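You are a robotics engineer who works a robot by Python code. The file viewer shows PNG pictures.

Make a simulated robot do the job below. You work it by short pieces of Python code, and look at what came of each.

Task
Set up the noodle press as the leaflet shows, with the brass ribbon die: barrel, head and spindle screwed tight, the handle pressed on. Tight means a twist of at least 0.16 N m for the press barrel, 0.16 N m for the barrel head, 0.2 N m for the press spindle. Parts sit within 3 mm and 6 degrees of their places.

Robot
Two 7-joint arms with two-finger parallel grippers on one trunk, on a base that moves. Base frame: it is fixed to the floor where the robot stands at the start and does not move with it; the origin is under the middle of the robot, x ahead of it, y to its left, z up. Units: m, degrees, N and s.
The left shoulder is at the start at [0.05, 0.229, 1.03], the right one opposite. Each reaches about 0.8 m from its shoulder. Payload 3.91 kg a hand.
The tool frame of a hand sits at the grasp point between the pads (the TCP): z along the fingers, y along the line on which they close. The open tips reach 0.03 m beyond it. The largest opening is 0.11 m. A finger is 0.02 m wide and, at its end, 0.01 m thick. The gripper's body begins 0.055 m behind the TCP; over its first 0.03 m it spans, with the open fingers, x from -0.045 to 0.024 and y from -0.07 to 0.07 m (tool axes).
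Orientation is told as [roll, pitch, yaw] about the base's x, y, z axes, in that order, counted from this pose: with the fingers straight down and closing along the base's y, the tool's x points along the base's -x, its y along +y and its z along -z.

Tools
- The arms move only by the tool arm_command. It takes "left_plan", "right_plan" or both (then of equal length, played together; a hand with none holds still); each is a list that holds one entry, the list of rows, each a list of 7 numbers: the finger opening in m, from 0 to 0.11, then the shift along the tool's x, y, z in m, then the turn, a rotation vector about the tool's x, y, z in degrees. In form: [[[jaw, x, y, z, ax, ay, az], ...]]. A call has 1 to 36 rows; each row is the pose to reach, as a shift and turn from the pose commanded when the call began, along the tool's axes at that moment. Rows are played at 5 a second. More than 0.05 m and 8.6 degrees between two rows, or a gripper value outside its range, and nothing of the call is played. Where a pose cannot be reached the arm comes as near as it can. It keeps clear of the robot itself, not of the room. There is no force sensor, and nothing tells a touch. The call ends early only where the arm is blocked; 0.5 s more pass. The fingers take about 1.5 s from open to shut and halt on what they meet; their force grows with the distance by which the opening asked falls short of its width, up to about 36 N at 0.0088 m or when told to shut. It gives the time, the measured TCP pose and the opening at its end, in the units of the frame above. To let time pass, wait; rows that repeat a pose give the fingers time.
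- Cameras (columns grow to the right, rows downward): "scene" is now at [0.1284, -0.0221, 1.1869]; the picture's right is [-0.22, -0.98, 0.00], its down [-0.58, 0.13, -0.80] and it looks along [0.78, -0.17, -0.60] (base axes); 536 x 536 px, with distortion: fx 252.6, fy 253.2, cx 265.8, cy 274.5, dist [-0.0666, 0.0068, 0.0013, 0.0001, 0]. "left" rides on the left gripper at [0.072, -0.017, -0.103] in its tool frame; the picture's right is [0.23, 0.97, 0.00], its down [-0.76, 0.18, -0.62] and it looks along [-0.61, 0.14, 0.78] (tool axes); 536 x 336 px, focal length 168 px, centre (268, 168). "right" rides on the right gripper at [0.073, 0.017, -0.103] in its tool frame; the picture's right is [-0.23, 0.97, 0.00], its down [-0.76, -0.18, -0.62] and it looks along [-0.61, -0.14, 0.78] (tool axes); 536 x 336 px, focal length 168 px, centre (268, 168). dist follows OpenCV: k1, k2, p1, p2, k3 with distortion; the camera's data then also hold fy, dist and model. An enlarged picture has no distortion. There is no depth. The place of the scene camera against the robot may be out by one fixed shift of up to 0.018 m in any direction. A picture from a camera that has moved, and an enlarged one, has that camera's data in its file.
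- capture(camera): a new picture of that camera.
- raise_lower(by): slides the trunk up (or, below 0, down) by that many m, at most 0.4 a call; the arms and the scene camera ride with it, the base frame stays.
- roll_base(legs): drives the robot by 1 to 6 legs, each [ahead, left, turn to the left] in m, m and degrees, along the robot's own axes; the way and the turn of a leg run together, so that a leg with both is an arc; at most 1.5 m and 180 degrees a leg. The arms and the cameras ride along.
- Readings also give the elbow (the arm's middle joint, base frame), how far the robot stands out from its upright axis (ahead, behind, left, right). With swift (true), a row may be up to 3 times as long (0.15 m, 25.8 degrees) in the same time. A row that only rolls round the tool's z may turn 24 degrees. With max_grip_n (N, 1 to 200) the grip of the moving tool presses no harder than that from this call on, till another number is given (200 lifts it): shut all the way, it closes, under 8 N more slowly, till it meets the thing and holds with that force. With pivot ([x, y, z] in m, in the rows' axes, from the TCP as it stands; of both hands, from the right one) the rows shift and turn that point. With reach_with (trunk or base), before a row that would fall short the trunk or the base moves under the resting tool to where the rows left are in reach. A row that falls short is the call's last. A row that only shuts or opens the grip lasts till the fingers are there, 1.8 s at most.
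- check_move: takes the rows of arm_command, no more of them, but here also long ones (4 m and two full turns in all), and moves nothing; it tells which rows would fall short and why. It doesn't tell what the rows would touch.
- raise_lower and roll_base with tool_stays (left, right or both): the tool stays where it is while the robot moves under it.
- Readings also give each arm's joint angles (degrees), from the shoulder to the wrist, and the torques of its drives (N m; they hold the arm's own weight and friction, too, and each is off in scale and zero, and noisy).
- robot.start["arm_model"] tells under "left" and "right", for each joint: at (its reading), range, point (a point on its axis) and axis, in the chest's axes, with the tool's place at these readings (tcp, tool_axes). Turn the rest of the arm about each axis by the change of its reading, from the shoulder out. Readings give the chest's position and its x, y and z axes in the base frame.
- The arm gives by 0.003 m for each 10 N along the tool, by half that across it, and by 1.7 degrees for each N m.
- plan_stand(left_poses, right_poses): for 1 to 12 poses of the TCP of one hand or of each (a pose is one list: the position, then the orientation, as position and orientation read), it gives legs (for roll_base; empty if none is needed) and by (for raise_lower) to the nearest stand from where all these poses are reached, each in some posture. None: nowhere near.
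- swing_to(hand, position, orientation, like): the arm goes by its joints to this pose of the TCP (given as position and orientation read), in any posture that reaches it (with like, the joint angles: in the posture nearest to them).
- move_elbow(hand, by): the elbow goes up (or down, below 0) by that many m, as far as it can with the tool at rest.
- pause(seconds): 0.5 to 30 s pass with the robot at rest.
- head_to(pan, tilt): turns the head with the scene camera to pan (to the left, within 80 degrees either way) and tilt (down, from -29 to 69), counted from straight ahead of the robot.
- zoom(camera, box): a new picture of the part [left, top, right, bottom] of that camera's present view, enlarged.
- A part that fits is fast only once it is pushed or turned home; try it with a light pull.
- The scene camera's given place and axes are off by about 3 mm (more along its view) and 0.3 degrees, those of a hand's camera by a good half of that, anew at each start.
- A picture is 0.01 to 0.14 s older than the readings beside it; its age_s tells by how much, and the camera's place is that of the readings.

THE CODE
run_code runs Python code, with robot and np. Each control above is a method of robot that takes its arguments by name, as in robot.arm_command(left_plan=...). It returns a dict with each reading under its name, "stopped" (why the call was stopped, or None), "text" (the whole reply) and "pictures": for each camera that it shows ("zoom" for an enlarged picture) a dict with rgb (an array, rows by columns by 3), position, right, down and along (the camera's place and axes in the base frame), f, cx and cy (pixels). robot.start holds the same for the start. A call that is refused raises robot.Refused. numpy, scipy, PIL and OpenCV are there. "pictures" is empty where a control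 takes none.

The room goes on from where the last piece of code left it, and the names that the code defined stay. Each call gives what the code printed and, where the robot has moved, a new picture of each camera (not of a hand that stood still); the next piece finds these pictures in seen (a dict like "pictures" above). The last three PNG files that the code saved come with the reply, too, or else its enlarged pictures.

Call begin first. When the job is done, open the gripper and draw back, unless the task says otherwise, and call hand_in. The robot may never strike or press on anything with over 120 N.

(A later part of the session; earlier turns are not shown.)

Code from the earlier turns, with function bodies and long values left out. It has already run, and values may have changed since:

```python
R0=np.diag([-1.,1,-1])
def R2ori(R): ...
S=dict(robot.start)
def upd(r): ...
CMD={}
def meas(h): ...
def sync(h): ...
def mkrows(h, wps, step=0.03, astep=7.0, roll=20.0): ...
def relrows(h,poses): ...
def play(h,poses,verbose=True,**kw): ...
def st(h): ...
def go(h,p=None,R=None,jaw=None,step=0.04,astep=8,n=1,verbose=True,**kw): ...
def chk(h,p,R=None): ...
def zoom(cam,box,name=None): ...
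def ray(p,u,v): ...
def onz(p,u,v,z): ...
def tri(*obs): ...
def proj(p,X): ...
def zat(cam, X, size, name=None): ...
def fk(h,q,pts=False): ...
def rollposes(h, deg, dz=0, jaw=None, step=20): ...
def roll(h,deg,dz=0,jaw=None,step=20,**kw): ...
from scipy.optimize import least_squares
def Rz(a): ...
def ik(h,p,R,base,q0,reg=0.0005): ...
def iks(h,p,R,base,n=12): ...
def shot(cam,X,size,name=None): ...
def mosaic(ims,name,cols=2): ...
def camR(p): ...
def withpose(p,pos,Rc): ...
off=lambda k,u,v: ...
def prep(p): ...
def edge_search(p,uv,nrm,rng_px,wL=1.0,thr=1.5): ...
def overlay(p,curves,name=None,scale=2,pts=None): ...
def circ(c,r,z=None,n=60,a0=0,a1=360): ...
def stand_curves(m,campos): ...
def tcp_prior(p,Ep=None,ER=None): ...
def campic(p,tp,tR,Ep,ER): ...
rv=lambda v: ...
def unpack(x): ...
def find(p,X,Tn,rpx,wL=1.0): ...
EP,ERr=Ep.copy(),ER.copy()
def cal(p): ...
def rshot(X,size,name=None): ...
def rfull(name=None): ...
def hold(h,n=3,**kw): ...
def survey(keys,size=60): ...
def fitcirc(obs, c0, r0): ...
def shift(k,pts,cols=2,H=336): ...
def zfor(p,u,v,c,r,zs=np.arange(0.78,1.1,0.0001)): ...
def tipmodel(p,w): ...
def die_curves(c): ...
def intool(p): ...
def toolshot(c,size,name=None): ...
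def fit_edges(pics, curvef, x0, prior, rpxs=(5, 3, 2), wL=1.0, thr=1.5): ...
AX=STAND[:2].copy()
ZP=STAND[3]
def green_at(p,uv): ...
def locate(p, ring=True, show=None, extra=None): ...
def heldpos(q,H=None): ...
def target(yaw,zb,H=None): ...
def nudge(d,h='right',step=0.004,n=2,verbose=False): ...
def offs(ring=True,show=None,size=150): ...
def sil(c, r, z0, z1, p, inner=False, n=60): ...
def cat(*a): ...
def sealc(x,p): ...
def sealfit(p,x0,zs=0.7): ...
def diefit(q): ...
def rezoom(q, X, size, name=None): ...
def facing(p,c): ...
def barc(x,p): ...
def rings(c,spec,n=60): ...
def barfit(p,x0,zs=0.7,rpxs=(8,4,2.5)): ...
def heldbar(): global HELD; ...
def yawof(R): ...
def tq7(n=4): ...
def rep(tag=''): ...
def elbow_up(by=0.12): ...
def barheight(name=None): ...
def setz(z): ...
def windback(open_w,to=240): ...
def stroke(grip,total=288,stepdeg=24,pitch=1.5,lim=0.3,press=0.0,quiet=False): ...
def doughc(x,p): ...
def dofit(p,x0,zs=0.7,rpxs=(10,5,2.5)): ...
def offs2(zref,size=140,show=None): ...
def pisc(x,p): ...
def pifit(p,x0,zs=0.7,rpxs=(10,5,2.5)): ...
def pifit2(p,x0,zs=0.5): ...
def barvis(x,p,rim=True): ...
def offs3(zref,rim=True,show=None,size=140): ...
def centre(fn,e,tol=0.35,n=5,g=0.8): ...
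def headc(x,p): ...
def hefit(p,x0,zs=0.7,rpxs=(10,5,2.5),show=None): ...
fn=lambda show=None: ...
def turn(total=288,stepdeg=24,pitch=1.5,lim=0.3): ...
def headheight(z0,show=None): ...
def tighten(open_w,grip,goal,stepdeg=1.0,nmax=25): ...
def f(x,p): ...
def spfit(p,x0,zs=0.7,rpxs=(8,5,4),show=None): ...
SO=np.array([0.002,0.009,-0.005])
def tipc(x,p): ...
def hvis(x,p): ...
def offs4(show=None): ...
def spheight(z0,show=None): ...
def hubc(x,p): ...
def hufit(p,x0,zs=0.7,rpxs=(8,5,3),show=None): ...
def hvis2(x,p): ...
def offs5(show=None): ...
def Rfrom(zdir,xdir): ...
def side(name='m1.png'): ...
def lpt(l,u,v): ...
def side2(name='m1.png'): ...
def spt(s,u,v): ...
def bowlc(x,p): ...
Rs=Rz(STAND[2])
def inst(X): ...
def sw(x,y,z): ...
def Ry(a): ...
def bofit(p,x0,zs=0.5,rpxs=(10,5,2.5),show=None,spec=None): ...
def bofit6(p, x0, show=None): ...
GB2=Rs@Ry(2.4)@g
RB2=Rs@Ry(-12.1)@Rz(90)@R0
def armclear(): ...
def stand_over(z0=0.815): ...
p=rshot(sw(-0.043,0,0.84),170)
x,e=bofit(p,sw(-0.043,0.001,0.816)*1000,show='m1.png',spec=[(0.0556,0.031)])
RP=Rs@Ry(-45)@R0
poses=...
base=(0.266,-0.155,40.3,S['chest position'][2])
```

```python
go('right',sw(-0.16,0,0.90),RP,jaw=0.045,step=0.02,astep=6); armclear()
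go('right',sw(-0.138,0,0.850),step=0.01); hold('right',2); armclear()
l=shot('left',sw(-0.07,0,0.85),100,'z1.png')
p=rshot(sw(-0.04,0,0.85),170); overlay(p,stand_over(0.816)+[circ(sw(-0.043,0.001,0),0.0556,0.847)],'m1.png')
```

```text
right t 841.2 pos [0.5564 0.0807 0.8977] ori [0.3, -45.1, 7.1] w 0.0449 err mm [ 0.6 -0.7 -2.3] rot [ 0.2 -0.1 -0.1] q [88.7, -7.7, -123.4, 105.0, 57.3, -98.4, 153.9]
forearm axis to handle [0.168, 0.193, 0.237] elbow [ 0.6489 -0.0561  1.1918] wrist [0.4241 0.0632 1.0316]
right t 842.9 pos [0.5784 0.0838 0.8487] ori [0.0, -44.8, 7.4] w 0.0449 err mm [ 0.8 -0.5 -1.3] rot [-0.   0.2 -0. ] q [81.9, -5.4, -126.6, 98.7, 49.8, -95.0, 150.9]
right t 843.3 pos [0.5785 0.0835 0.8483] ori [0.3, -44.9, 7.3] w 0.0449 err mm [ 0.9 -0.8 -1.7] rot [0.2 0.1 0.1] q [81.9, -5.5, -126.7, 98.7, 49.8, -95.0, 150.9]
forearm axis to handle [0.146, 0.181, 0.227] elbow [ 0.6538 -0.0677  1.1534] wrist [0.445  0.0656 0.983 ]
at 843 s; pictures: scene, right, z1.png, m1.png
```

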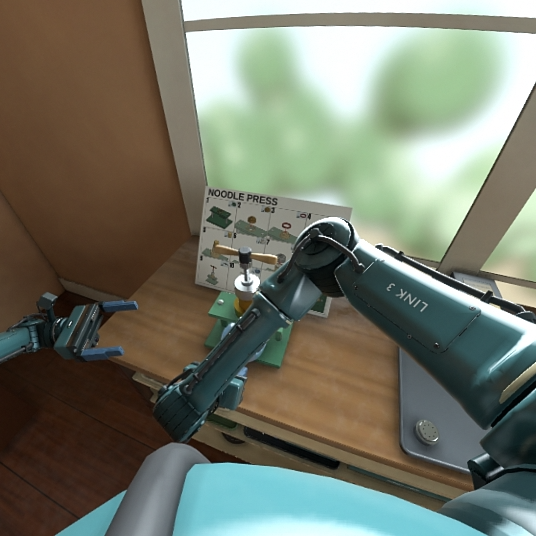

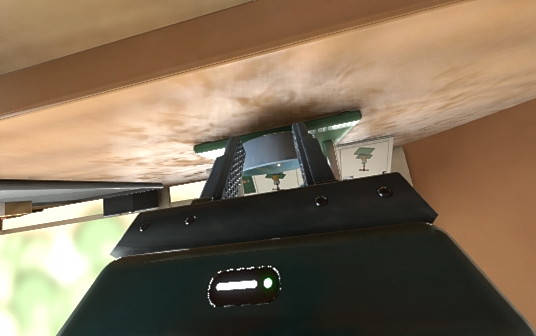

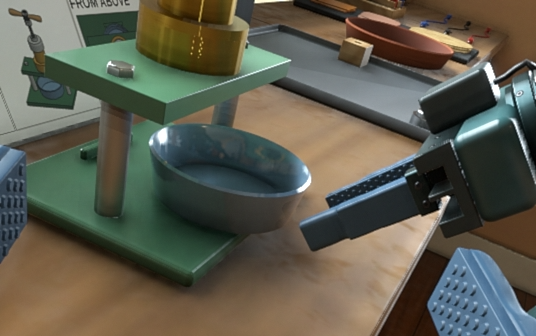

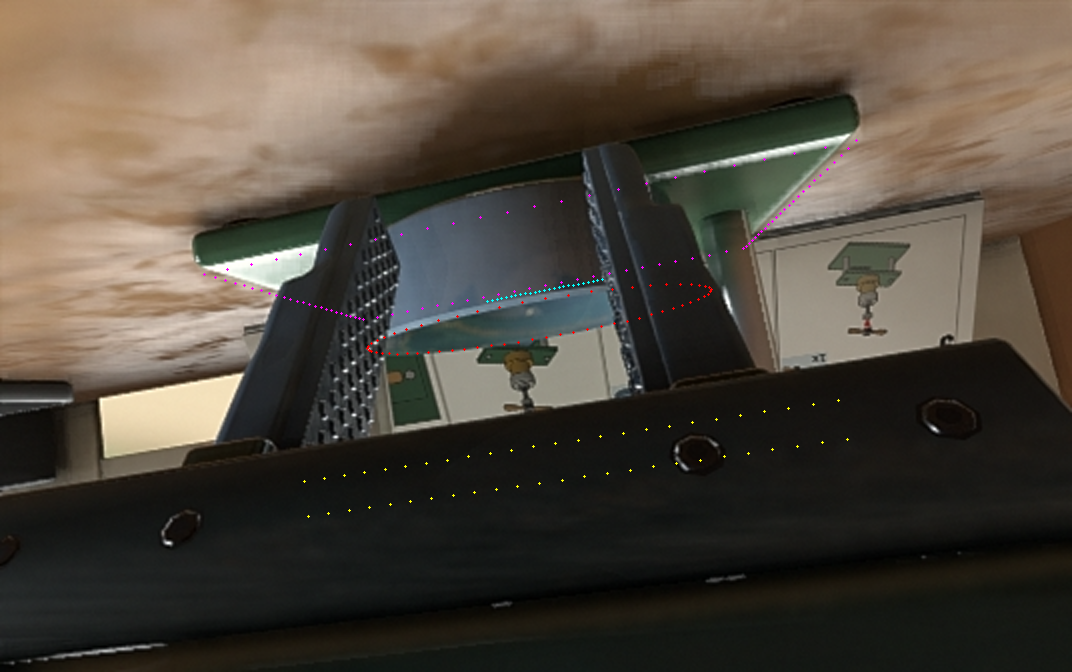

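```python
elbow_up(0.06)
go('right',sw(-0.088,0.0005,0.851),step=0.004); hold('right',2); armclear()
def lines(segs,n=24):
    X=[];T=[]
    for a,b in segs:
        t=np.linspace(0.06,0.94,n)[:,None]; X.append(a+(b-a)*t); T.append(np.tile((b-a)/np.linalg.norm(b-a),(n,1)))
    return np.vstack(X),np.vstack(T)
def leftbowl(x0,show=None):
    l=shot('left',sw(-0.02,0,0.855),95)
    a,b=0.0377,0.0893; zb=ZP-0.012
    X,Tn=lines([(sw(-a,b,ZP),sw(-a,-b,ZP)),(sw(-a,b,zb),sw(-a,-b,zb)),(sw(-a,b,ZP),sw(a,b,ZP)),(sw(-a,b,zb),sw(a,b,zb)),(sw(a,b,ZP),sw(a,0.04,ZP)),(sw(-a,-b,ZP),sw(-a,-b,zb)),(sw(a,b,ZP),sw(a,b,zb)),(sw(-a,b,ZP),sw(-a,b,zb))],14)
    Rc=camR(l); pose=lambda x:withpose(l,l['position']+x[:3]/1000,rv(x[3:])@Rc); x=np.zeros(6)
    for rpx in(6,4,2.5):
        e,n,ok=find(pose(x),X,Tn,rpx)
        def f(x):
            r=((proj(pose(x),X)-e)*n).sum(1)[ok]/0.5
            return np.r_[0.5*np.sign(r)*np.sqrt(2*np.log1p(r*r/2)),x[:3]/2,x[3:]/0.3]
        x=least_squares(f,x,max_nfev=20).x
    q=pose(x); print('left cam corr',np.round(x,2))
    def fb(x,p):
        a=facing(p,x/1000); return rings(x/1000,[(0.0556,0.031,a+60,a+130),(0.0556,0.031,a-130,a-90),(0.0533,0.031,a-10,a+60),(0.0556,0.0305,a-10,a+60)],120)
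    xb,e=fit_edges([q],fb,x0*1000,[4,4,0.1],rpxs=(8,4,2.5)); print('bowl',inst(xb/1000),e)
    if show: overlay(q,[X,fb(xb,q)[0],circ(xb/1000,0.0556,0.847)],show)
    return xb/1000,q
xb,q=leftbowl(sw(-0.012,0,0.816),'m1.png')
```

```text
elbow [0.61, -0.0325, 1.2147] [93.4, -16.7, -139.2, 98.1, 63.2, -81.0, 160.2] None
right t 845.0 pos [0.5781 0.0839 0.8487] ori [0.2, -45.0, 7.3] w 0.0449 err mm [ 0.5 -0.4 -1.3] rot [ 0.1  0.  -0. ] q [93.4, -16.6, -139.1, 98.2, 63.1, -81.0, 160.1]
right t 848.0 pos [0.6282 0.09   0.8512] ori [0.2, -44.8, 7.4] w 0.0449 err mm [ 1.1 -1.2  0.2] rot [0.1 0.2 0.1] q [82.4, 0.4, -126.6, 96.0, 46.4, -90.2, 144.9]
right t 848.4 pos [0.6282 0.0898 0.8513] ori [0.3, -44.8, 7.4] w 0.0449 err mm [ 1.1 -1.4  0.3] rot [0.2 0.2 0.2] q [82.4, 0.4, -126.7, 96.1, 46.4, -90.2, 145.0]
forearm axis to handle [0.134, 0.168, 0.21] elbow [ 0.6767 -0.0887  1.1609] wrist [0.4951 0.0733 0.9843]
left cam corr [ 0.76 -3.16  0.45  0.1   0.19  0.06]
bowl [ -9.3  -1.7 816. ] (65, 0.71)
at 848 s; pictures: scene, right, m1.png
```

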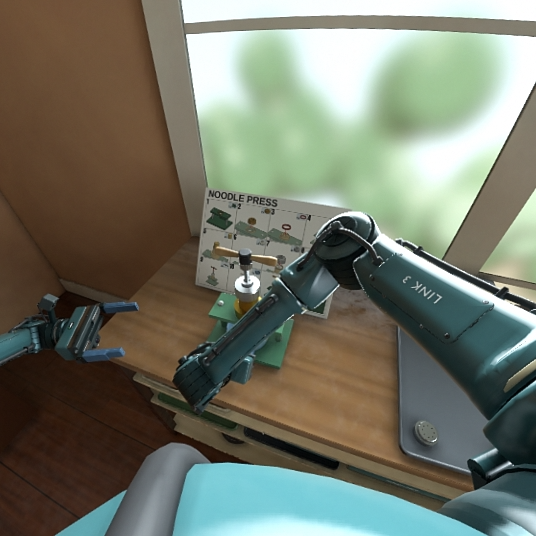

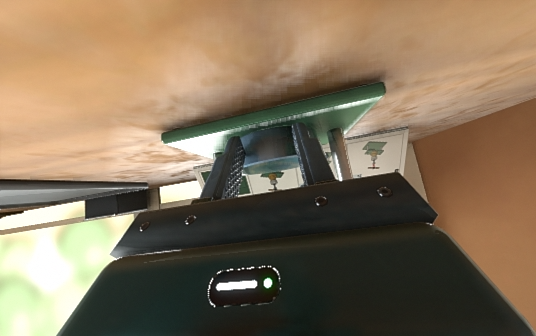

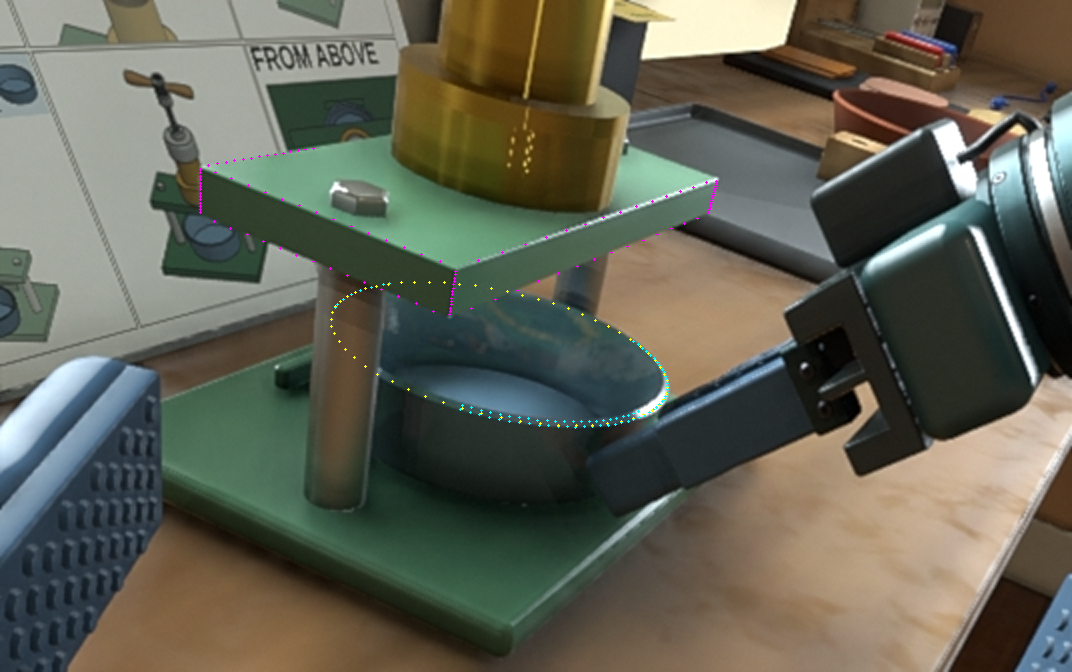

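```python
nudge(Rs@[6,1.4,0],step=0.002,verbose=True); armclear()
xb,q=leftbowl(sw(-0.003,0,0.816),'m1.png')
p=rshot(sw(-0.04,0,0.835),150)
pil=np.array([sw(0,s_*0.076+t*0.008,z_) for s_ in(-1,1) for t in(-1,1) for z_ in np.linspace(0.816,0.86,12)])
overlay(p,stand_over(0.816)[:1]+[circ(xb,0.0556,0.847),pil,circ(xb,0.0485,0.8165)],'m2.png'); print(inst(p['tp']))
```

```text
right t 850.0 pos [0.6344 0.0938 0.8498] ori [0.3, -45.1, 7.3] w 0.0449 err mm [ 1.5  0.4 -1.2] rot [ 0.2 -0.1  0.1] q [82.5, 0.7, -126.5, 95.4, 46.4, -89.6, 144.2]
forearm axis to handle [0.133, 0.166, 0.207] elbow [ 0.678  -0.0898  1.1614] wrist [0.4999 0.0762 0.985 ]
left cam corr [ 1.05 -3.05  0.37  0.04  0.22  0.03]
bowl [ -4.3  -1.5 816. ] (64, 0.75)
[-80.7   1.9 850.4]
at 850 s; pictures: scene, right, m1.png, m2.png
```

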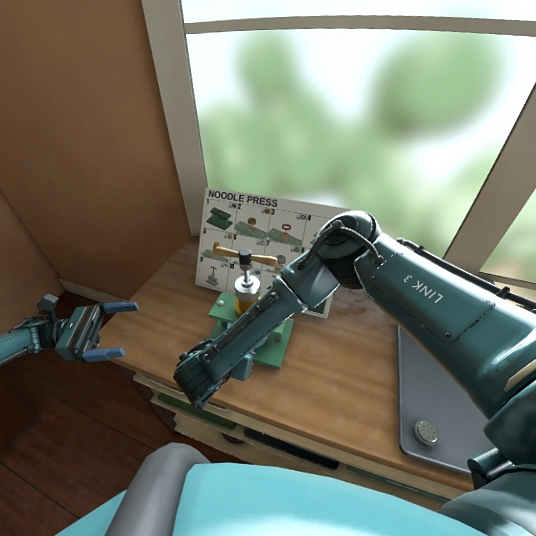

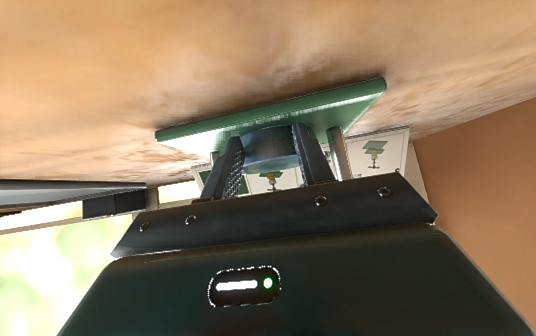

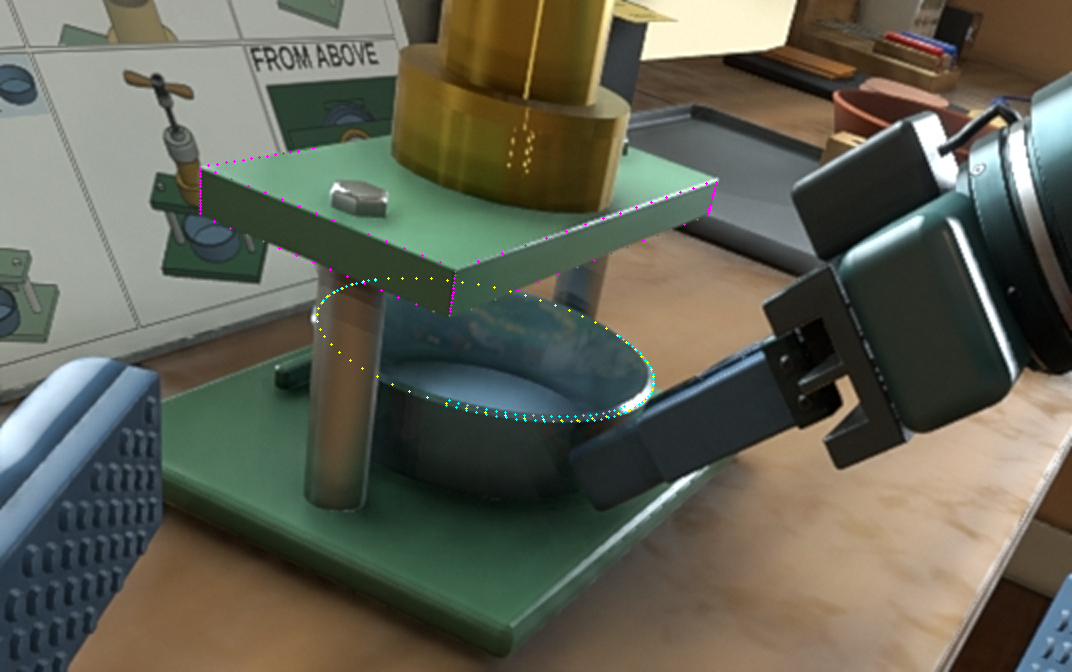

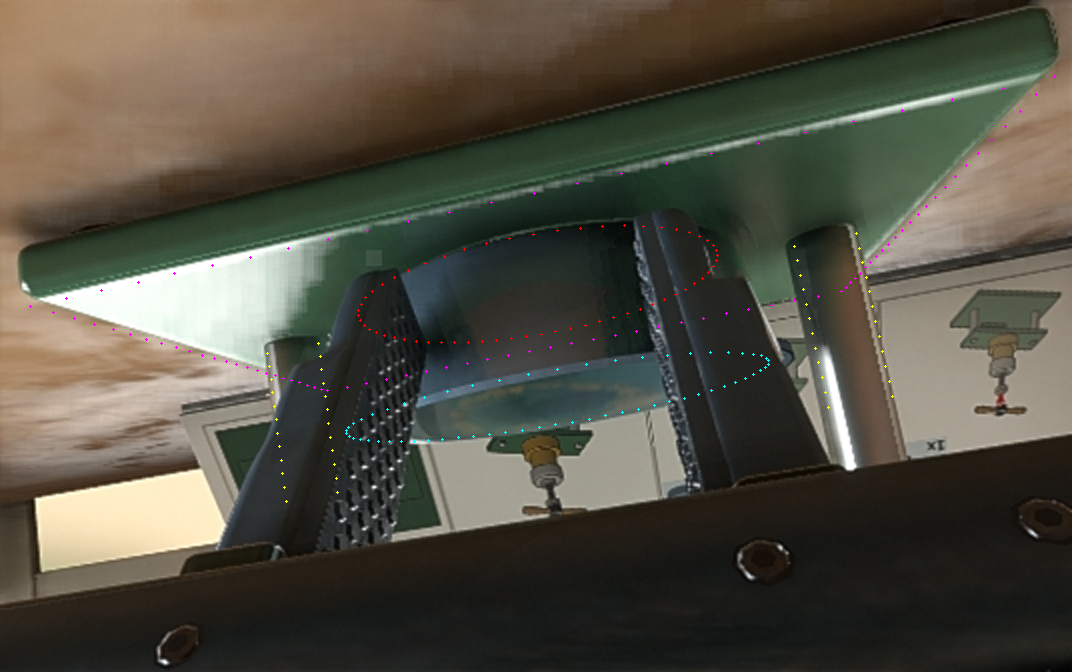

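```python
nudge(Rs@[3.5,-0.7,0],step=0.0012,verbose=True); print(S['right_joint torques'])
xb,q=leftbowl(sw(0,0,0.816))
LQ=q
go('right',sw(-0.14,0,0.858),step=0.01,verbose=False)
go('right',sw(-0.135,0,0.885),Rs@Ry(-25)@R0,jaw=0.11,step=0.01,astep=5); hold('right',3); armclear()
pA=rshot(sw(0,0,0.85),130)
overlay(pA,stand_over(0.816)+[circ(sw(0,0,0),0.0556,0.847),pil],'m1.png')
```

```text
right t 851.7 pos [0.6368 0.0945 0.8491] ori [0.3, -44.9, 7.4] w 0.0449 err mm [ 0.4  1.3 -1.9] rot [0.2 0.1 0.2] q [80.6, 3.0, -123.4, 95.8, 43.7, -91.7, 141.6]
[11.56, -0.88, 4.78, 0.99, -0.42, -0.5, 0.07]
left cam corr [ 1.01 -3.21  0.34  0.13  0.16  0.02]
bowl [ -0.9  -1.5 816. ] (66, 0.61)
right t 854.6 pos [0.5808 0.0835 0.8843] ori [0.2, -25.1, 7.5] w 0.1096 err mm [ 0.3 -1.2 -0.7] rot [ 0.2 -0.1  0.1] q [81.2, 9.0, -110.4, 104.6, 57.1, -88.9, 135.5]
right t 855.3 pos [0.5807 0.0835 0.8839] ori [0.1, -25.2, 7.5] w 0.1096 err mm [ 0.2 -1.2 -1.1] rot [ 0.1 -0.2  0.1] q [81.2, 9.0, -110.4, 104.6, 57.0, -89.0, 135.6]
forearm axis to handle [0.139, 0.171, 0.21] elbow [ 0.7039 -0.1228  1.1547] wrist [0.5002 0.0747 1.0549]
at 855 s; pictures: scene, right, m1.png
```

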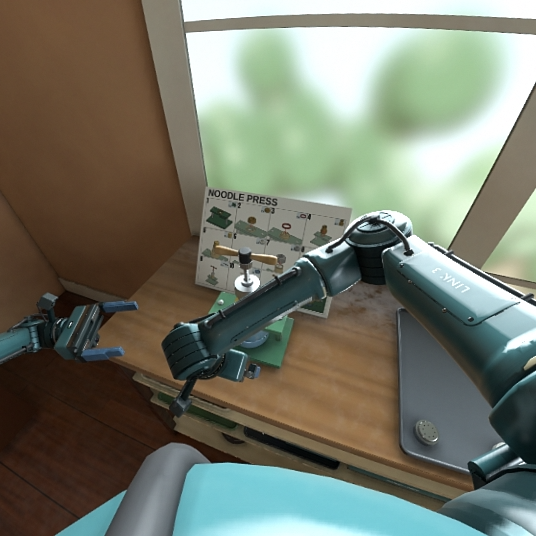

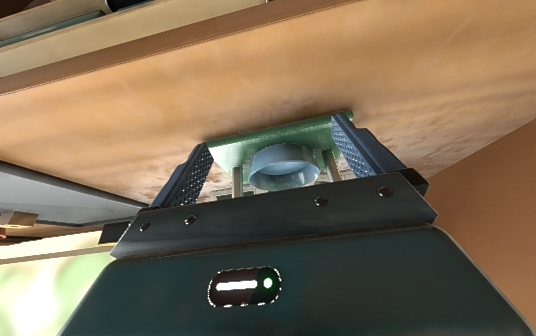

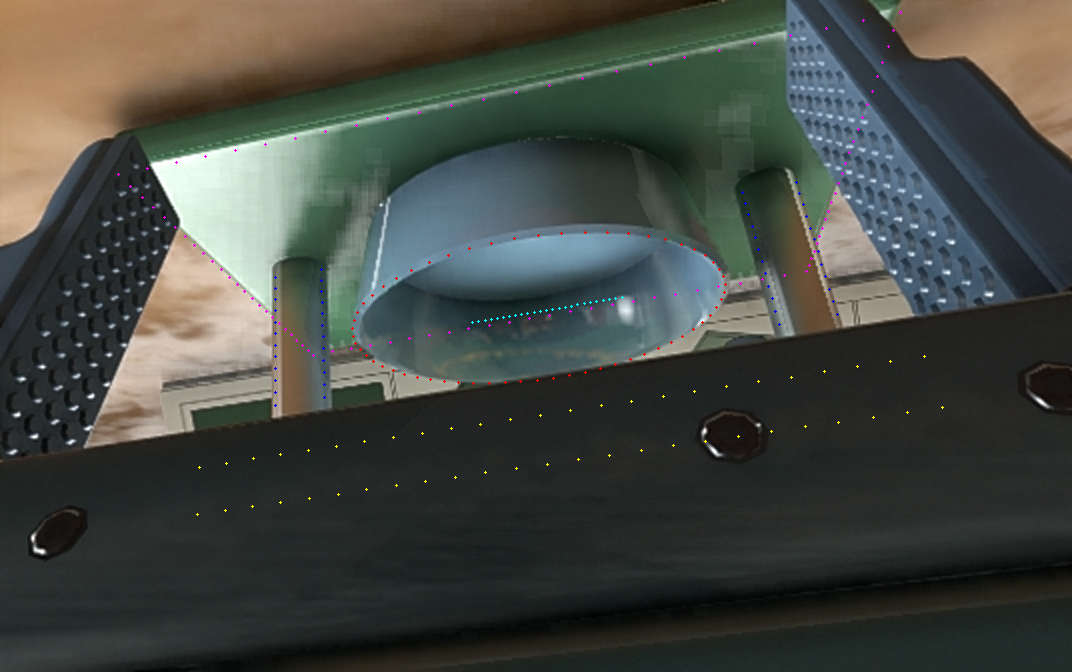

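```python
xb,LQ=leftbowl(sw(0,0,0.816))
# correct the front view on the pillars and the base's front edge
def fr(x,p):
    a=facing(p,x/1000)
    if p is LQ: return rings(x/1000,[(0.0556,0.031,a+50,a+130),(0.0556,0.031,a-110,a-80),(0.0556,0.0305,a-10,a+50)],120)
    return rings(x/1000,[(0.0556,0.031,a+55,a+125),(0.0556,0.031,a-125,a-55)],120)
x,e=fit_edges([LQ,pA],fr,sw(-0.001,0,0.816)*1000,[4,4,2],rpxs=(6,4,2.5)); print(inst(x/1000),e)
overlay(LQ,[fr(x,LQ)[0],circ(x/1000,0.0556,x[2]/1000+0.031)],'m1.png')
l=shot('left',sw(0.04,0.01,0.822),56,'z1.png')
```

```text
left cam corr [ 0.99 -3.15  0.58  0.1   0.2   0.03]
bowl [  1.   -2.1 816. ] (77, 0.78)
[ -0.5   0.  816.3] (90, 0.44)
at 855 s; pictures: m1.png, z1.png
```

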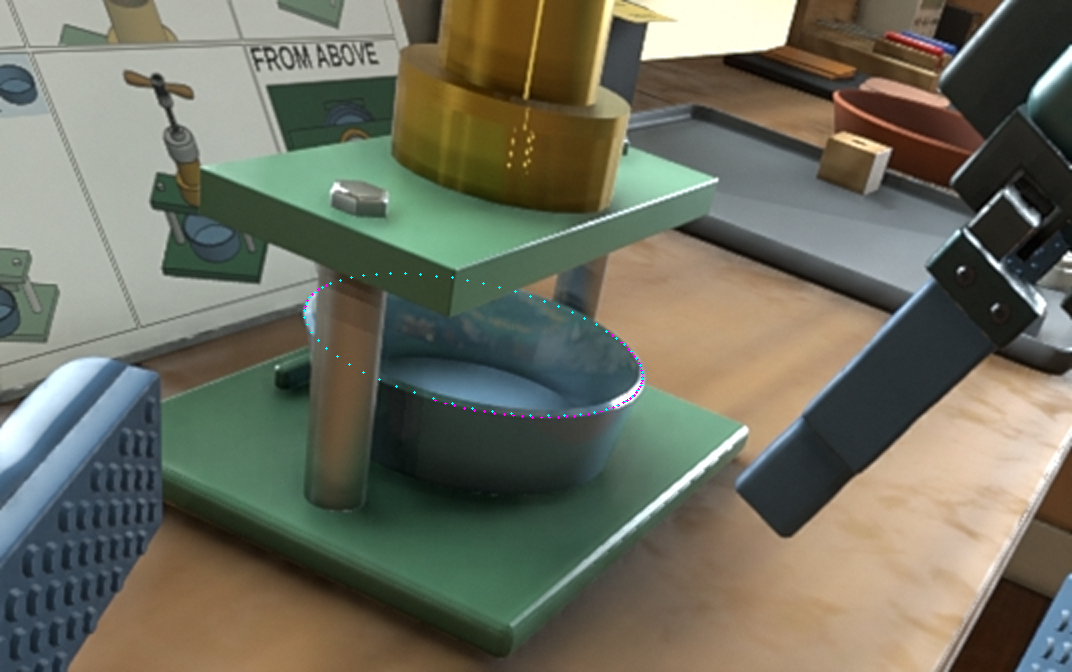

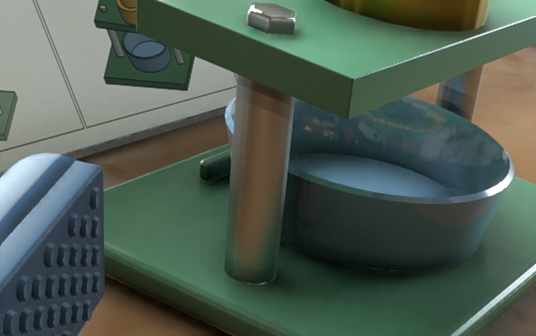

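```python
go('right',[0.575,0.06,0.95],Rs@R0,step=0.015,astep=6,verbose=False); elbow_up(0.08); armclear()
go('right',[0.60,0.03,1.12],step=0.025,verbose=False); armclear()
go('right',[0.66,0.03,1.18],[0,0,97.44],step=0.025,verbose=False); armclear()
cam=CMD['right'][1]@EP
go('right',[AX[0]-cam[0],AX[1]-cam[1],1.17],step=0.025); hold('right',2)
q=locate(rshot(np.r_[AX,ZP],150),ring=False)
def fa(x,p): return rings(x/1000,[(0.0556,0.031,7.44-22,7.44+22),(0.0556,0.031,187.44-22,187.44+22)],240)
x,e=fit_edges([q],fa,sw(0,0,0.816)*1000,[3,0.5,0.2],rpxs=(4,3,2)); print('bowl',inst(x/1000),e)
wing=np.array([sw(0,t,1.064) for t in np.linspace(-0.065,0.065,27)])
overlay(q,[circ(sw(0,0,0),0.0556,0.847),wing],'m1.png')
s=shot('scene',sw(0,0,0.95)+SO,150,'z1.png')
```

```text
elbow [0.7339, -0.1686, 1.2521] [99.3, 19.0, -114.0, 109.8, 91.4, -67.4, 121.3] None
right t 858.3 pos [0.5747 0.059  0.9495] ori [0.2, 0.0, 7.6] w 0.1096 err mm [-0.3 -1.  -0.5] rot [0.2 0.  0.2] q [99.2, 19.1, -113.9, 109.7, 91.4, -67.5, 121.3]
forearm axis to handle [0.153, 0.158, 0.185] elbow [ 0.7335 -0.1702  1.2523] wrist [0.5755 0.0587 1.1381]
forearm axis to handle [0.273, 0.27, 0.299] elbow [ 0.7321 -0.2377  1.3339] wrist [0.5998 0.0311 1.309 ]
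forearm axis to handle [0.305, 0.309, 0.338] elbow [ 0.7432 -0.253   1.3126] wrist [0.6605 0.0302 1.3705]
right t 864.9 pos [0.7255 0.1751 1.1679] ori [0.4, 0.0, 97.3] w 0.1096 err mm [ 2.7 -1.6 -2.1] rot [-0.1  0.4 -0.1] q [106.6, 6.5, -91.2, 51.9, 103.0, -100.7, -10.6]
right t 865.3 pos [0.7257 0.1747 1.1682] ori [0.1, -0.2, 97.3] w 0.1096 err mm [ 2.9 -2.  -1.8] rot [ 0.2  0.1 -0.1] q [106.6, 6.7, -91.2, 52.2, 102.9, -100.5, -10.4]
  locate: corr [-0.63 -0.81 -0.68 -0.03  0.03  0.  ] n 48 med 0.22 tcp [0.7251 0.1748 1.168 ] [ 0.13 -0.16 97.26]
bowl [ -1.9   0.6 816.1] (56, 0.45)
at 865 s; pictures: scene, right, m1.png, z1.png
```

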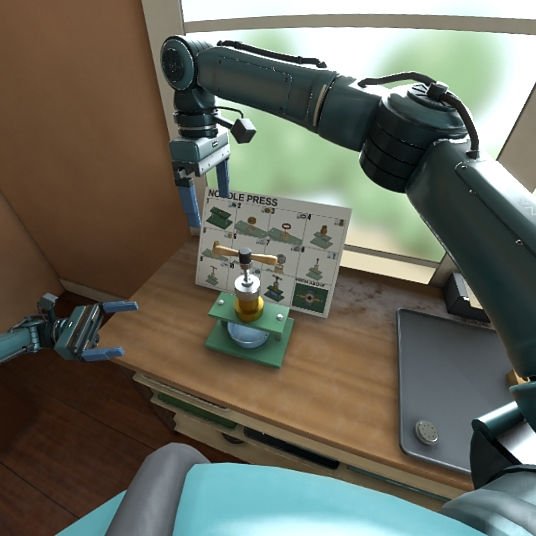

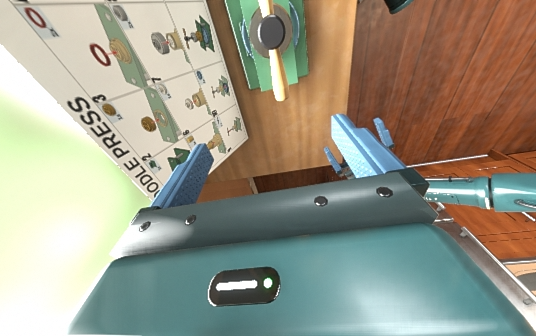

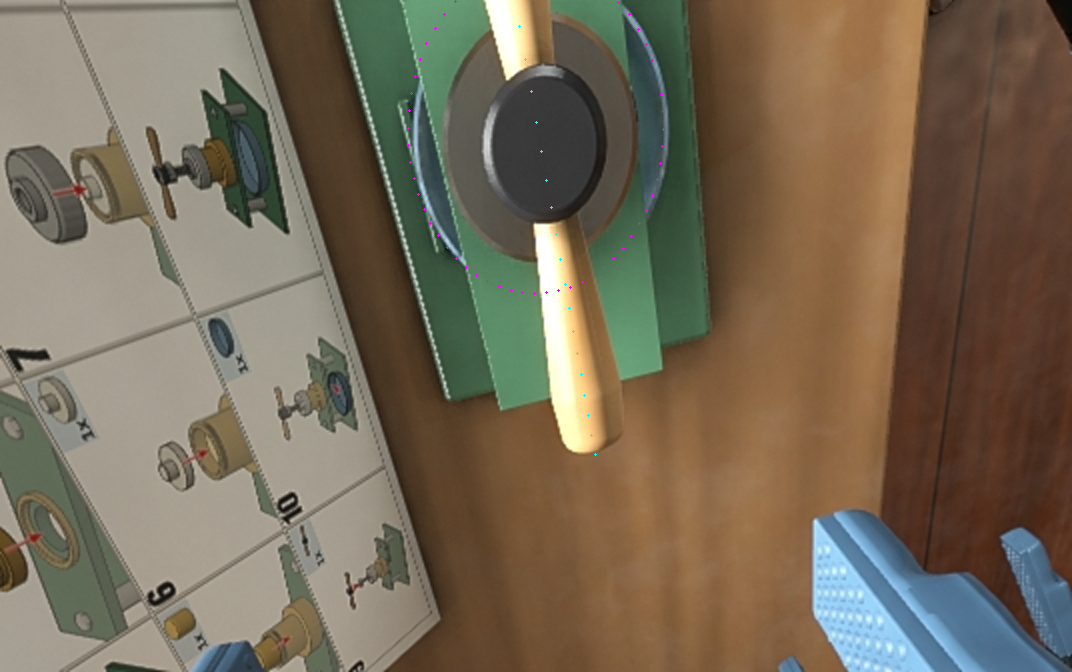

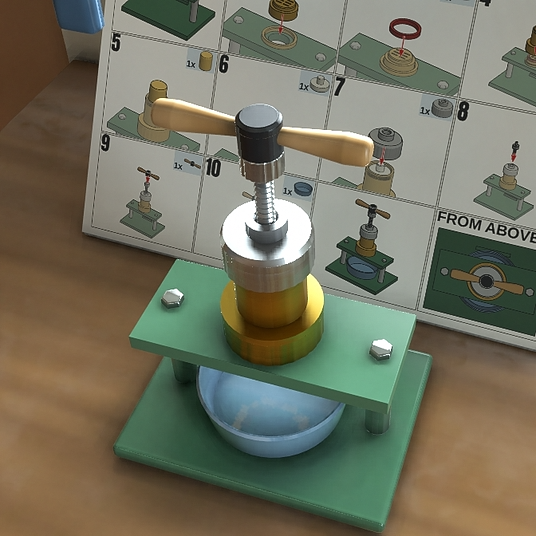

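```python
import inspect
r=robot.capture(camera='scene')
print(r['text'][:3000])
print(CMD)
```

```text
taken
{'left': (array([0.53, 0.33, 0.92]), array([[-0.    , -0.848 ,  0.5299],
       [ 0.    , -0.5299, -0.848 ],
       [ 1.    ,  0.    ,  0.    ]])), 'right': (array([0.7228, 0.1767, 1.17  ]), array([[ 0.1295, -0.9916, -0.    ],
       [-0.9916, -0.1295, -0.    ],
       [ 0.    , -0.    , -1.    ]]))}
at 865 s; pictures: none, as the robot has not moved
```

```python
xb,q=leftbowl(sw(-0.001,0,0.8160)*np.array([1,1,0])+np.array([0,0,0]) if False else None,None) if False else (None,None)
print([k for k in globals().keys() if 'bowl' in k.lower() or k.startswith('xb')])
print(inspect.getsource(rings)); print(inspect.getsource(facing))
a=shot('right',sw(0,0,0.85),160,'rt.png')
b=shot('left',sw(0,0,0.88),200,'lt.png')
c=shot('scene',sw(0,0,0.95),160,'sc.png')
```

```text
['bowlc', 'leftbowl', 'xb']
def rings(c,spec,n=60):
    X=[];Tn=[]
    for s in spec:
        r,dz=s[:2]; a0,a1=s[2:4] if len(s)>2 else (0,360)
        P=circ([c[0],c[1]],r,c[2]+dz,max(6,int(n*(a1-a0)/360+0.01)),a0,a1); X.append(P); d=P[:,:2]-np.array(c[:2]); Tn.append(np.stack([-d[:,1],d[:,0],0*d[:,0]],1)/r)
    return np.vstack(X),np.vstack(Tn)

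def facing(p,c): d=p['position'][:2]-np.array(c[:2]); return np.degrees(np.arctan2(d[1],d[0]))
at 865 s; pictures: rt.png, lt.png, sc.png
```

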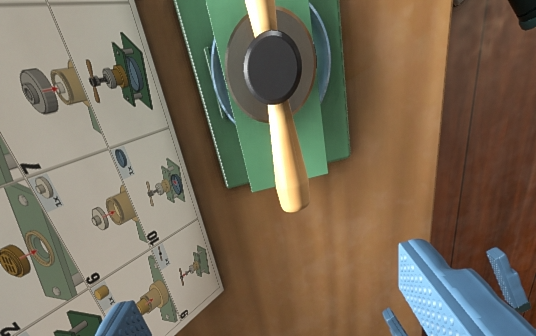

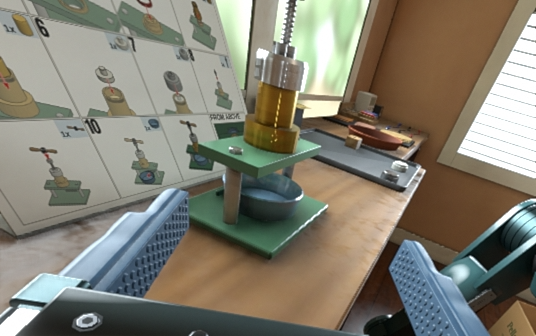

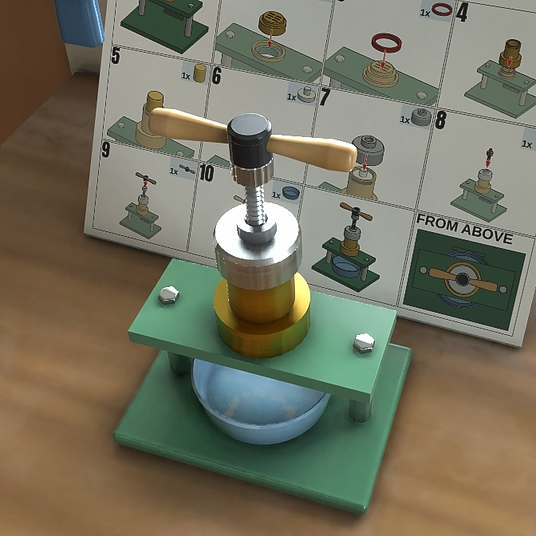

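```python
xb,q=leftbowl(sw(-0.001,0,0.816),'lb.png')
a=shot('right',sw(0,0,0.85),80,'rt.png')
```

```text
left cam corr [ 0.96 -3.3   0.43  0.13  0.18  0.04]
bowl [  1.1  -2.1 816. ] (76, 1.0)
at 865 s; pictures: lb.png, rt.png
```

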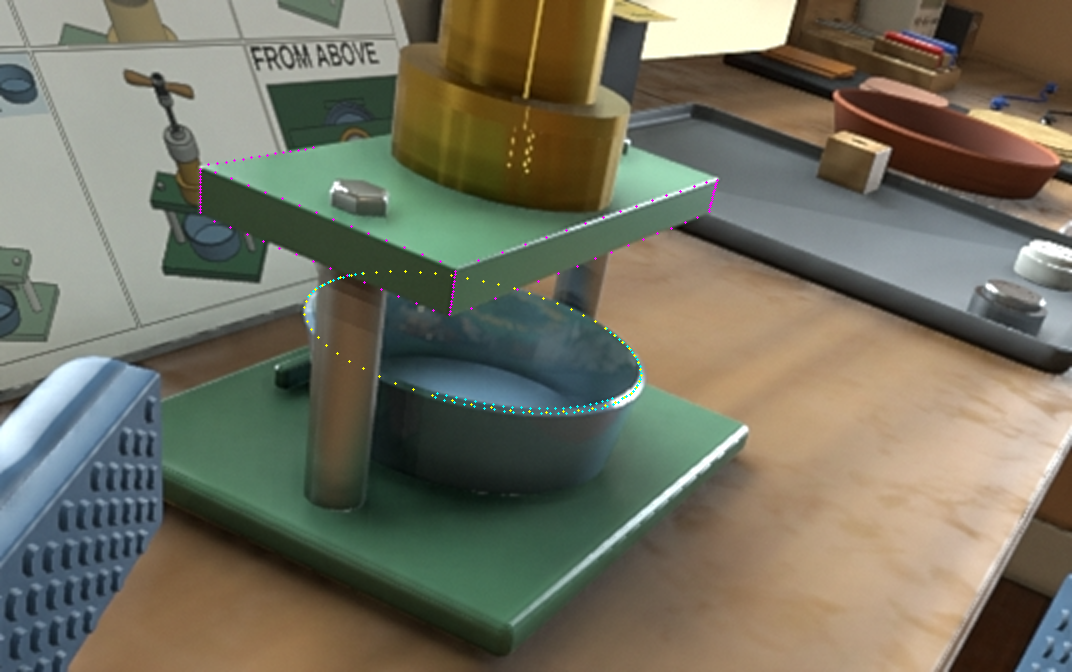

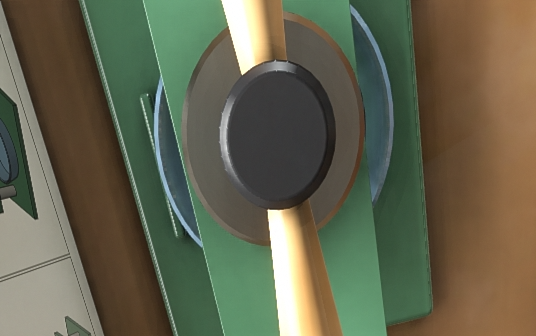

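```python
print(RP, Rs)
go('right',np.array([0.66,0.03,1.18]))
go('right',np.array([0.60,0.03,1.12]),Rs@R0)
armclear()
go('right',np.array([0.575,0.06,0.95]))
armclear()
print(chk('right',sw(-0.16,0,0.90),RP))
```

```text
[[-0.7011 -0.1295  0.7011]
 [-0.0916  0.9916  0.0916]
 [-0.7071  0.     -0.7071]] [[ 0.9916 -0.1295  0.    ]
 [ 0.1295  0.9916  0.    ]
 [ 0.      0.      1.    ]]
right t 866.6 pos [0.6635 0.0302 1.1791] ori [0.0, -0.4, 97.3] w 0.1096 err mm [ 3.5  0.2 -0.9] rot [ 0.4  0.1 -0.1] q [111.7, 34.0, -88.4, 101.0, 110.4, -99.4, 12.1]
right t 869.5 pos [0.5989 0.0304 1.1186] ori [-0.1, -0.3, 7.6] w 0.1096 err mm [-1.1  0.4 -1.4] rot [-0.1 -0.3  0.2] q [116.3, 29.5, -100.6, 112.5, 112.0, -84.3, 112.5]
forearm axis to handle [0.272, 0.27, 0.299] elbow [ 0.7326 -0.2378  1.3314] wrist [0.5992 0.0307 1.3084]
right t 870.9 pos [0.5726 0.0617 0.9481] ori [-0.1, -0.2, 7.7] w 0.1096 err mm [-2.4  1.7 -1.9] rot [-0.1 -0.2  0.3] q [99.1, 18.7, -113.6, 109.4, 91.5, -67.9, 121.1]
forearm axis to handle [0.153, 0.158, 0.185] elbow [ 0.7326 -0.1682  1.2508] wrist [0.5739 0.0608 1.1377]
every row is in reach
{'stopped': None, 'text': 'every row is in reach', 'every row is in reach': '', 'pictures': {}}
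at 871 s; pictures: scene, right
```

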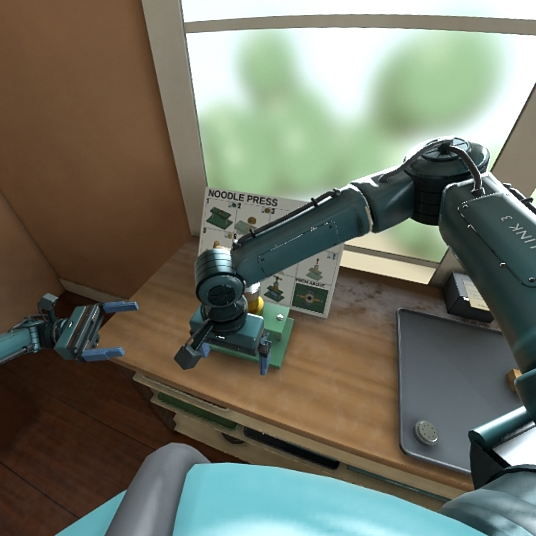

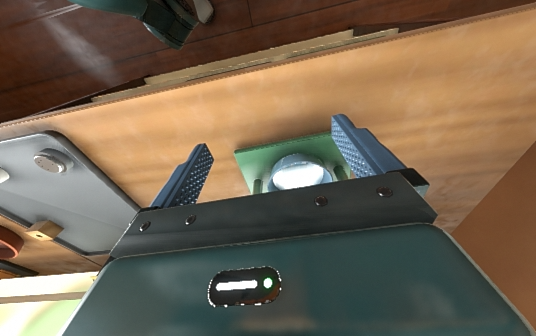

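```python
go('right',sw(-0.16,0,0.90),RP,jaw=0.045,step=0.02,astep=6)
armclear()
go('right',sw(-0.138,0,0.850),step=0.02)
armclear()
```

```text
right t 873.0 pos [0.5561 0.0825 0.8979] ori [-0.1, -45.0, 7.4] w 0.0611 err mm [ 0.3  1.1 -2.1] rot [-0.1 -0.  -0.1] q [91.5, -9.8, -125.7, 104.5, 60.3, -95.3, 155.3]
forearm axis to handle [0.179, 0.199, 0.24] elbow [ 0.6391 -0.0491  1.2074] wrist [0.4228 0.0653 1.0326]
right t 874.6 pos [0.5773 0.0844 0.8482] ori [-0.1, -45.2, 7.4] w 0.0491 err mm [-0.3  0.1 -1.8] rot [-0.  -0.2 -0.1] q [80.7, -5.9, -126.9, 97.3, 49.2, -95.1, 150.6]
forearm axis to handle [0.146, 0.18, 0.226] elbow [ 0.6511 -0.0658  1.152 ] wrist [0.4436 0.0689 0.9812]
at 875 s; pictures: scene, right, left
```

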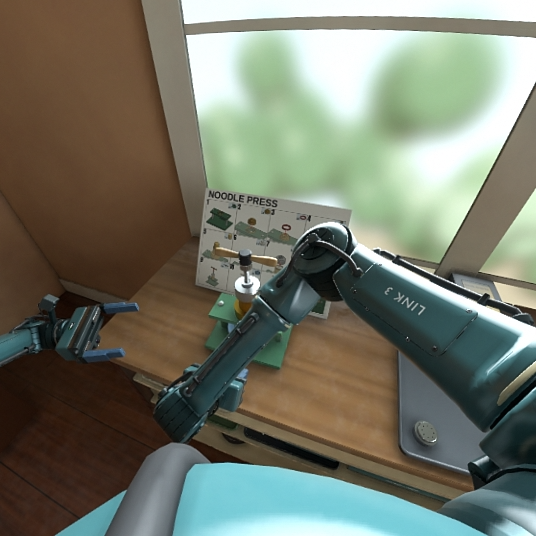

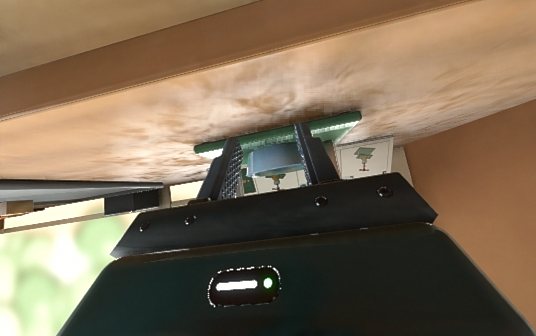

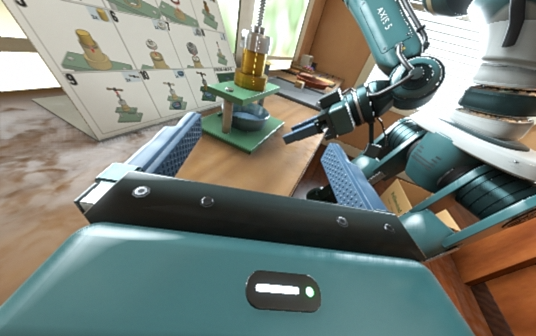

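```python
elbow_up(0.06)
armclear()
go('right',sw(-0.11,0.0008,0.851),step=0.012)
armclear()
go('right',sw(-0.088,0.0012,0.851),step=0.008)
hold('right',2)
armclear()
xb,q=leftbowl(sw(0,0,0.816),'lb.png')
print(inst(meas('right')[0]) if isinstance(meas('right'),tuple) else meas('right'))
```

```text
elbow [0.6095, -0.0281, 1.2156] [93.5, -17.2, -139.4, 97.8, 63.8, -80.7, 160.1] None
right t 876.2 pos [0.5768 0.0843 0.848 ] ori [-0.2, -44.9, 7.5] w 0.0451 err mm [-0.8  0.  -2. ] rot [-0.2  0.1 -0.1] q [93.4, -17.1, -139.4, 97.7, 63.7, -80.7, 160.0]
forearm axis to handle [0.185, 0.198, 0.233] elbow [ 0.6091 -0.0286  1.214 ] wrist [0.4441 0.0684 0.9821]
right t 877.4 pos [0.605  0.089  0.8511] ori [-0.2, -44.9, 7.5] w 0.0451 err mm [-0.2  0.3  0.1] rot [-0.2  0.1 -0.1] q [92.4, -11.3, -137.6, 97.3, 59.7, -81.4, 155.5]
forearm axis to handle [0.164, 0.181, 0.219] elbow [ 0.6347 -0.0453  1.2077] wrist [0.4719 0.0723 0.9839]
right t 878.5 pos [0.628  0.0929 0.8497] ori [-0.3, -45.0, 7.6] w 0.0451 err mm [ 1.   1.  -1.3] rot [-0.2 -0.  -0.1] q [89.3, -5.5, -134.2, 95.9, 54.7, -83.4, 150.2]
right t 878.9 pos [0.6279 0.0931 0.8501] ori [-0.2, -45.0, 7.6] w 0.0451 err mm [ 0.9  1.2 -0.9] rot [-0.1 -0.   0. ] q [89.4, -5.5, -134.2, 95.9, 54.7, -83.5, 150.3]
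forearm axis to handle [0.144, 0.168, 0.207] elbow [ 0.6581 -0.0648  1.1931] wrist [0.4945 0.0764 0.984 ]
left cam corr [ 0.95 -3.18  0.39  0.07  0.21  0.03]
bowl [  0.5  -2.3 816. ] (71, 0.93)
[-87.    2.2 850.1]
at 879 s; pictures: scene, right, lb.png
```

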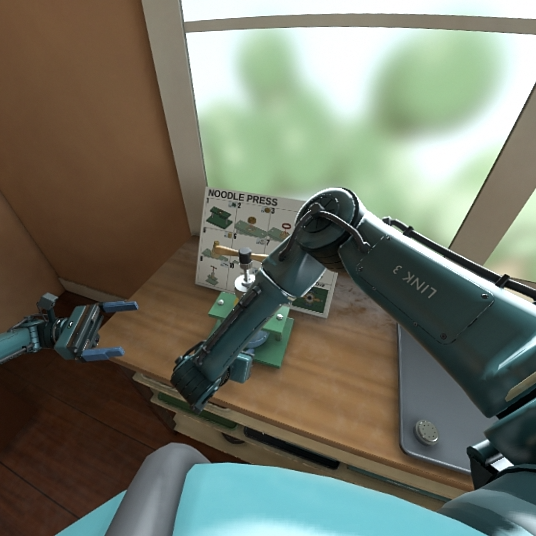

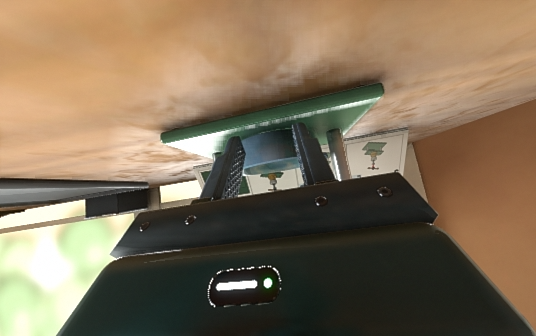

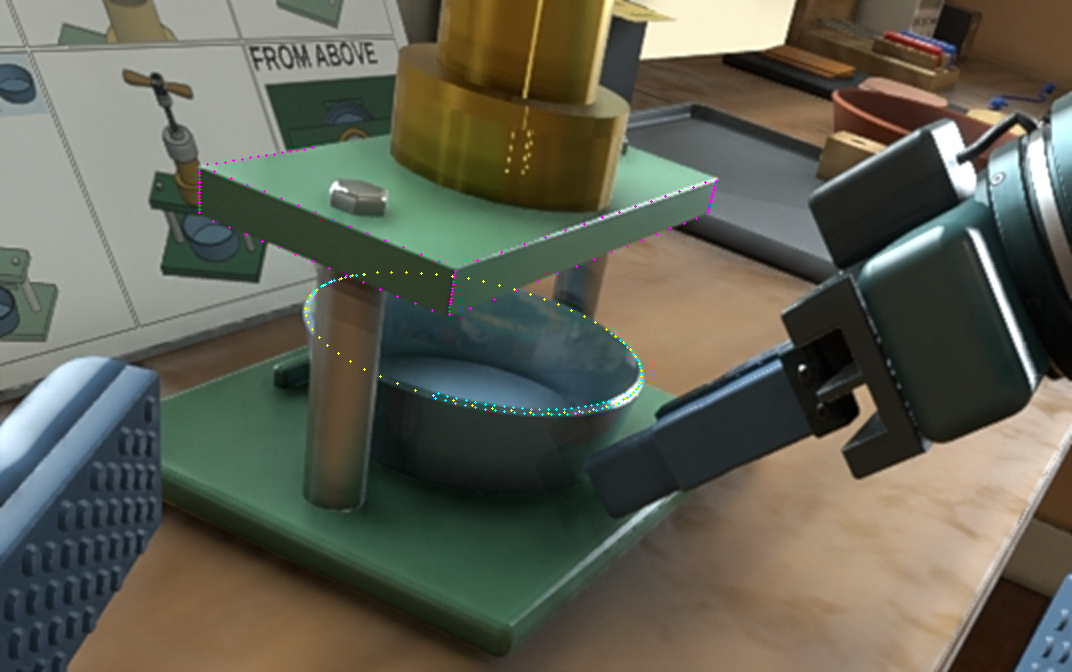

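```python
def bowlx(q0=None):
    l=shot('left',sw(-0.02,0,0.855),95)
    return l
import io,contextlib
def lb():
    with contextlib.redirect_stdout(io.StringIO()):
        xb,q=leftbowl(sw(0.0005,-0.002,0.816))
    return inst(xb),q
log=[]
nudge(Rs@np.array([5,0,0]),step=0.002)
b,q=lb(); print('tcp',inst(meas('right')[0]),'bowl',b); log.append(q)
for d in (2,1.5,1,0.8):
    nudge(Rs@np.array([d,0,0]),step=0.001,n=3)
    b,q=lb(); print('cmd',inst(CMD['right'][0]),'tcp',inst(meas('right')[0]),'bowl',b); log.append(q)
```

```text
tcp [-82.8   1.7 850.2] bowl [  0.6  -1.8 816. ]
cmd [-81.    1.2 851. ] tcp [-80.6   1.6 848. ] bowl [  0.7  -2.2 816. ]
cmd [-79.5   1.2 851. ] tcp [-78.1   2.1 849.4] bowl [ -0.2  -1.1 816. ]
cmd [-78.5   1.2 851. ] tcp [-78.2   2.1 849.3] bowl [ -0.4  -2.  816. ]
cmd [-77.7   1.2 851. ] tcp [-78.2   1.1 848.2] bowl [ -0.5  -1.7 816. ]
at 886 s; pictures: scene, right, 1859_zoom.png, 1863_zoom.png, 1867_zoom.png
```

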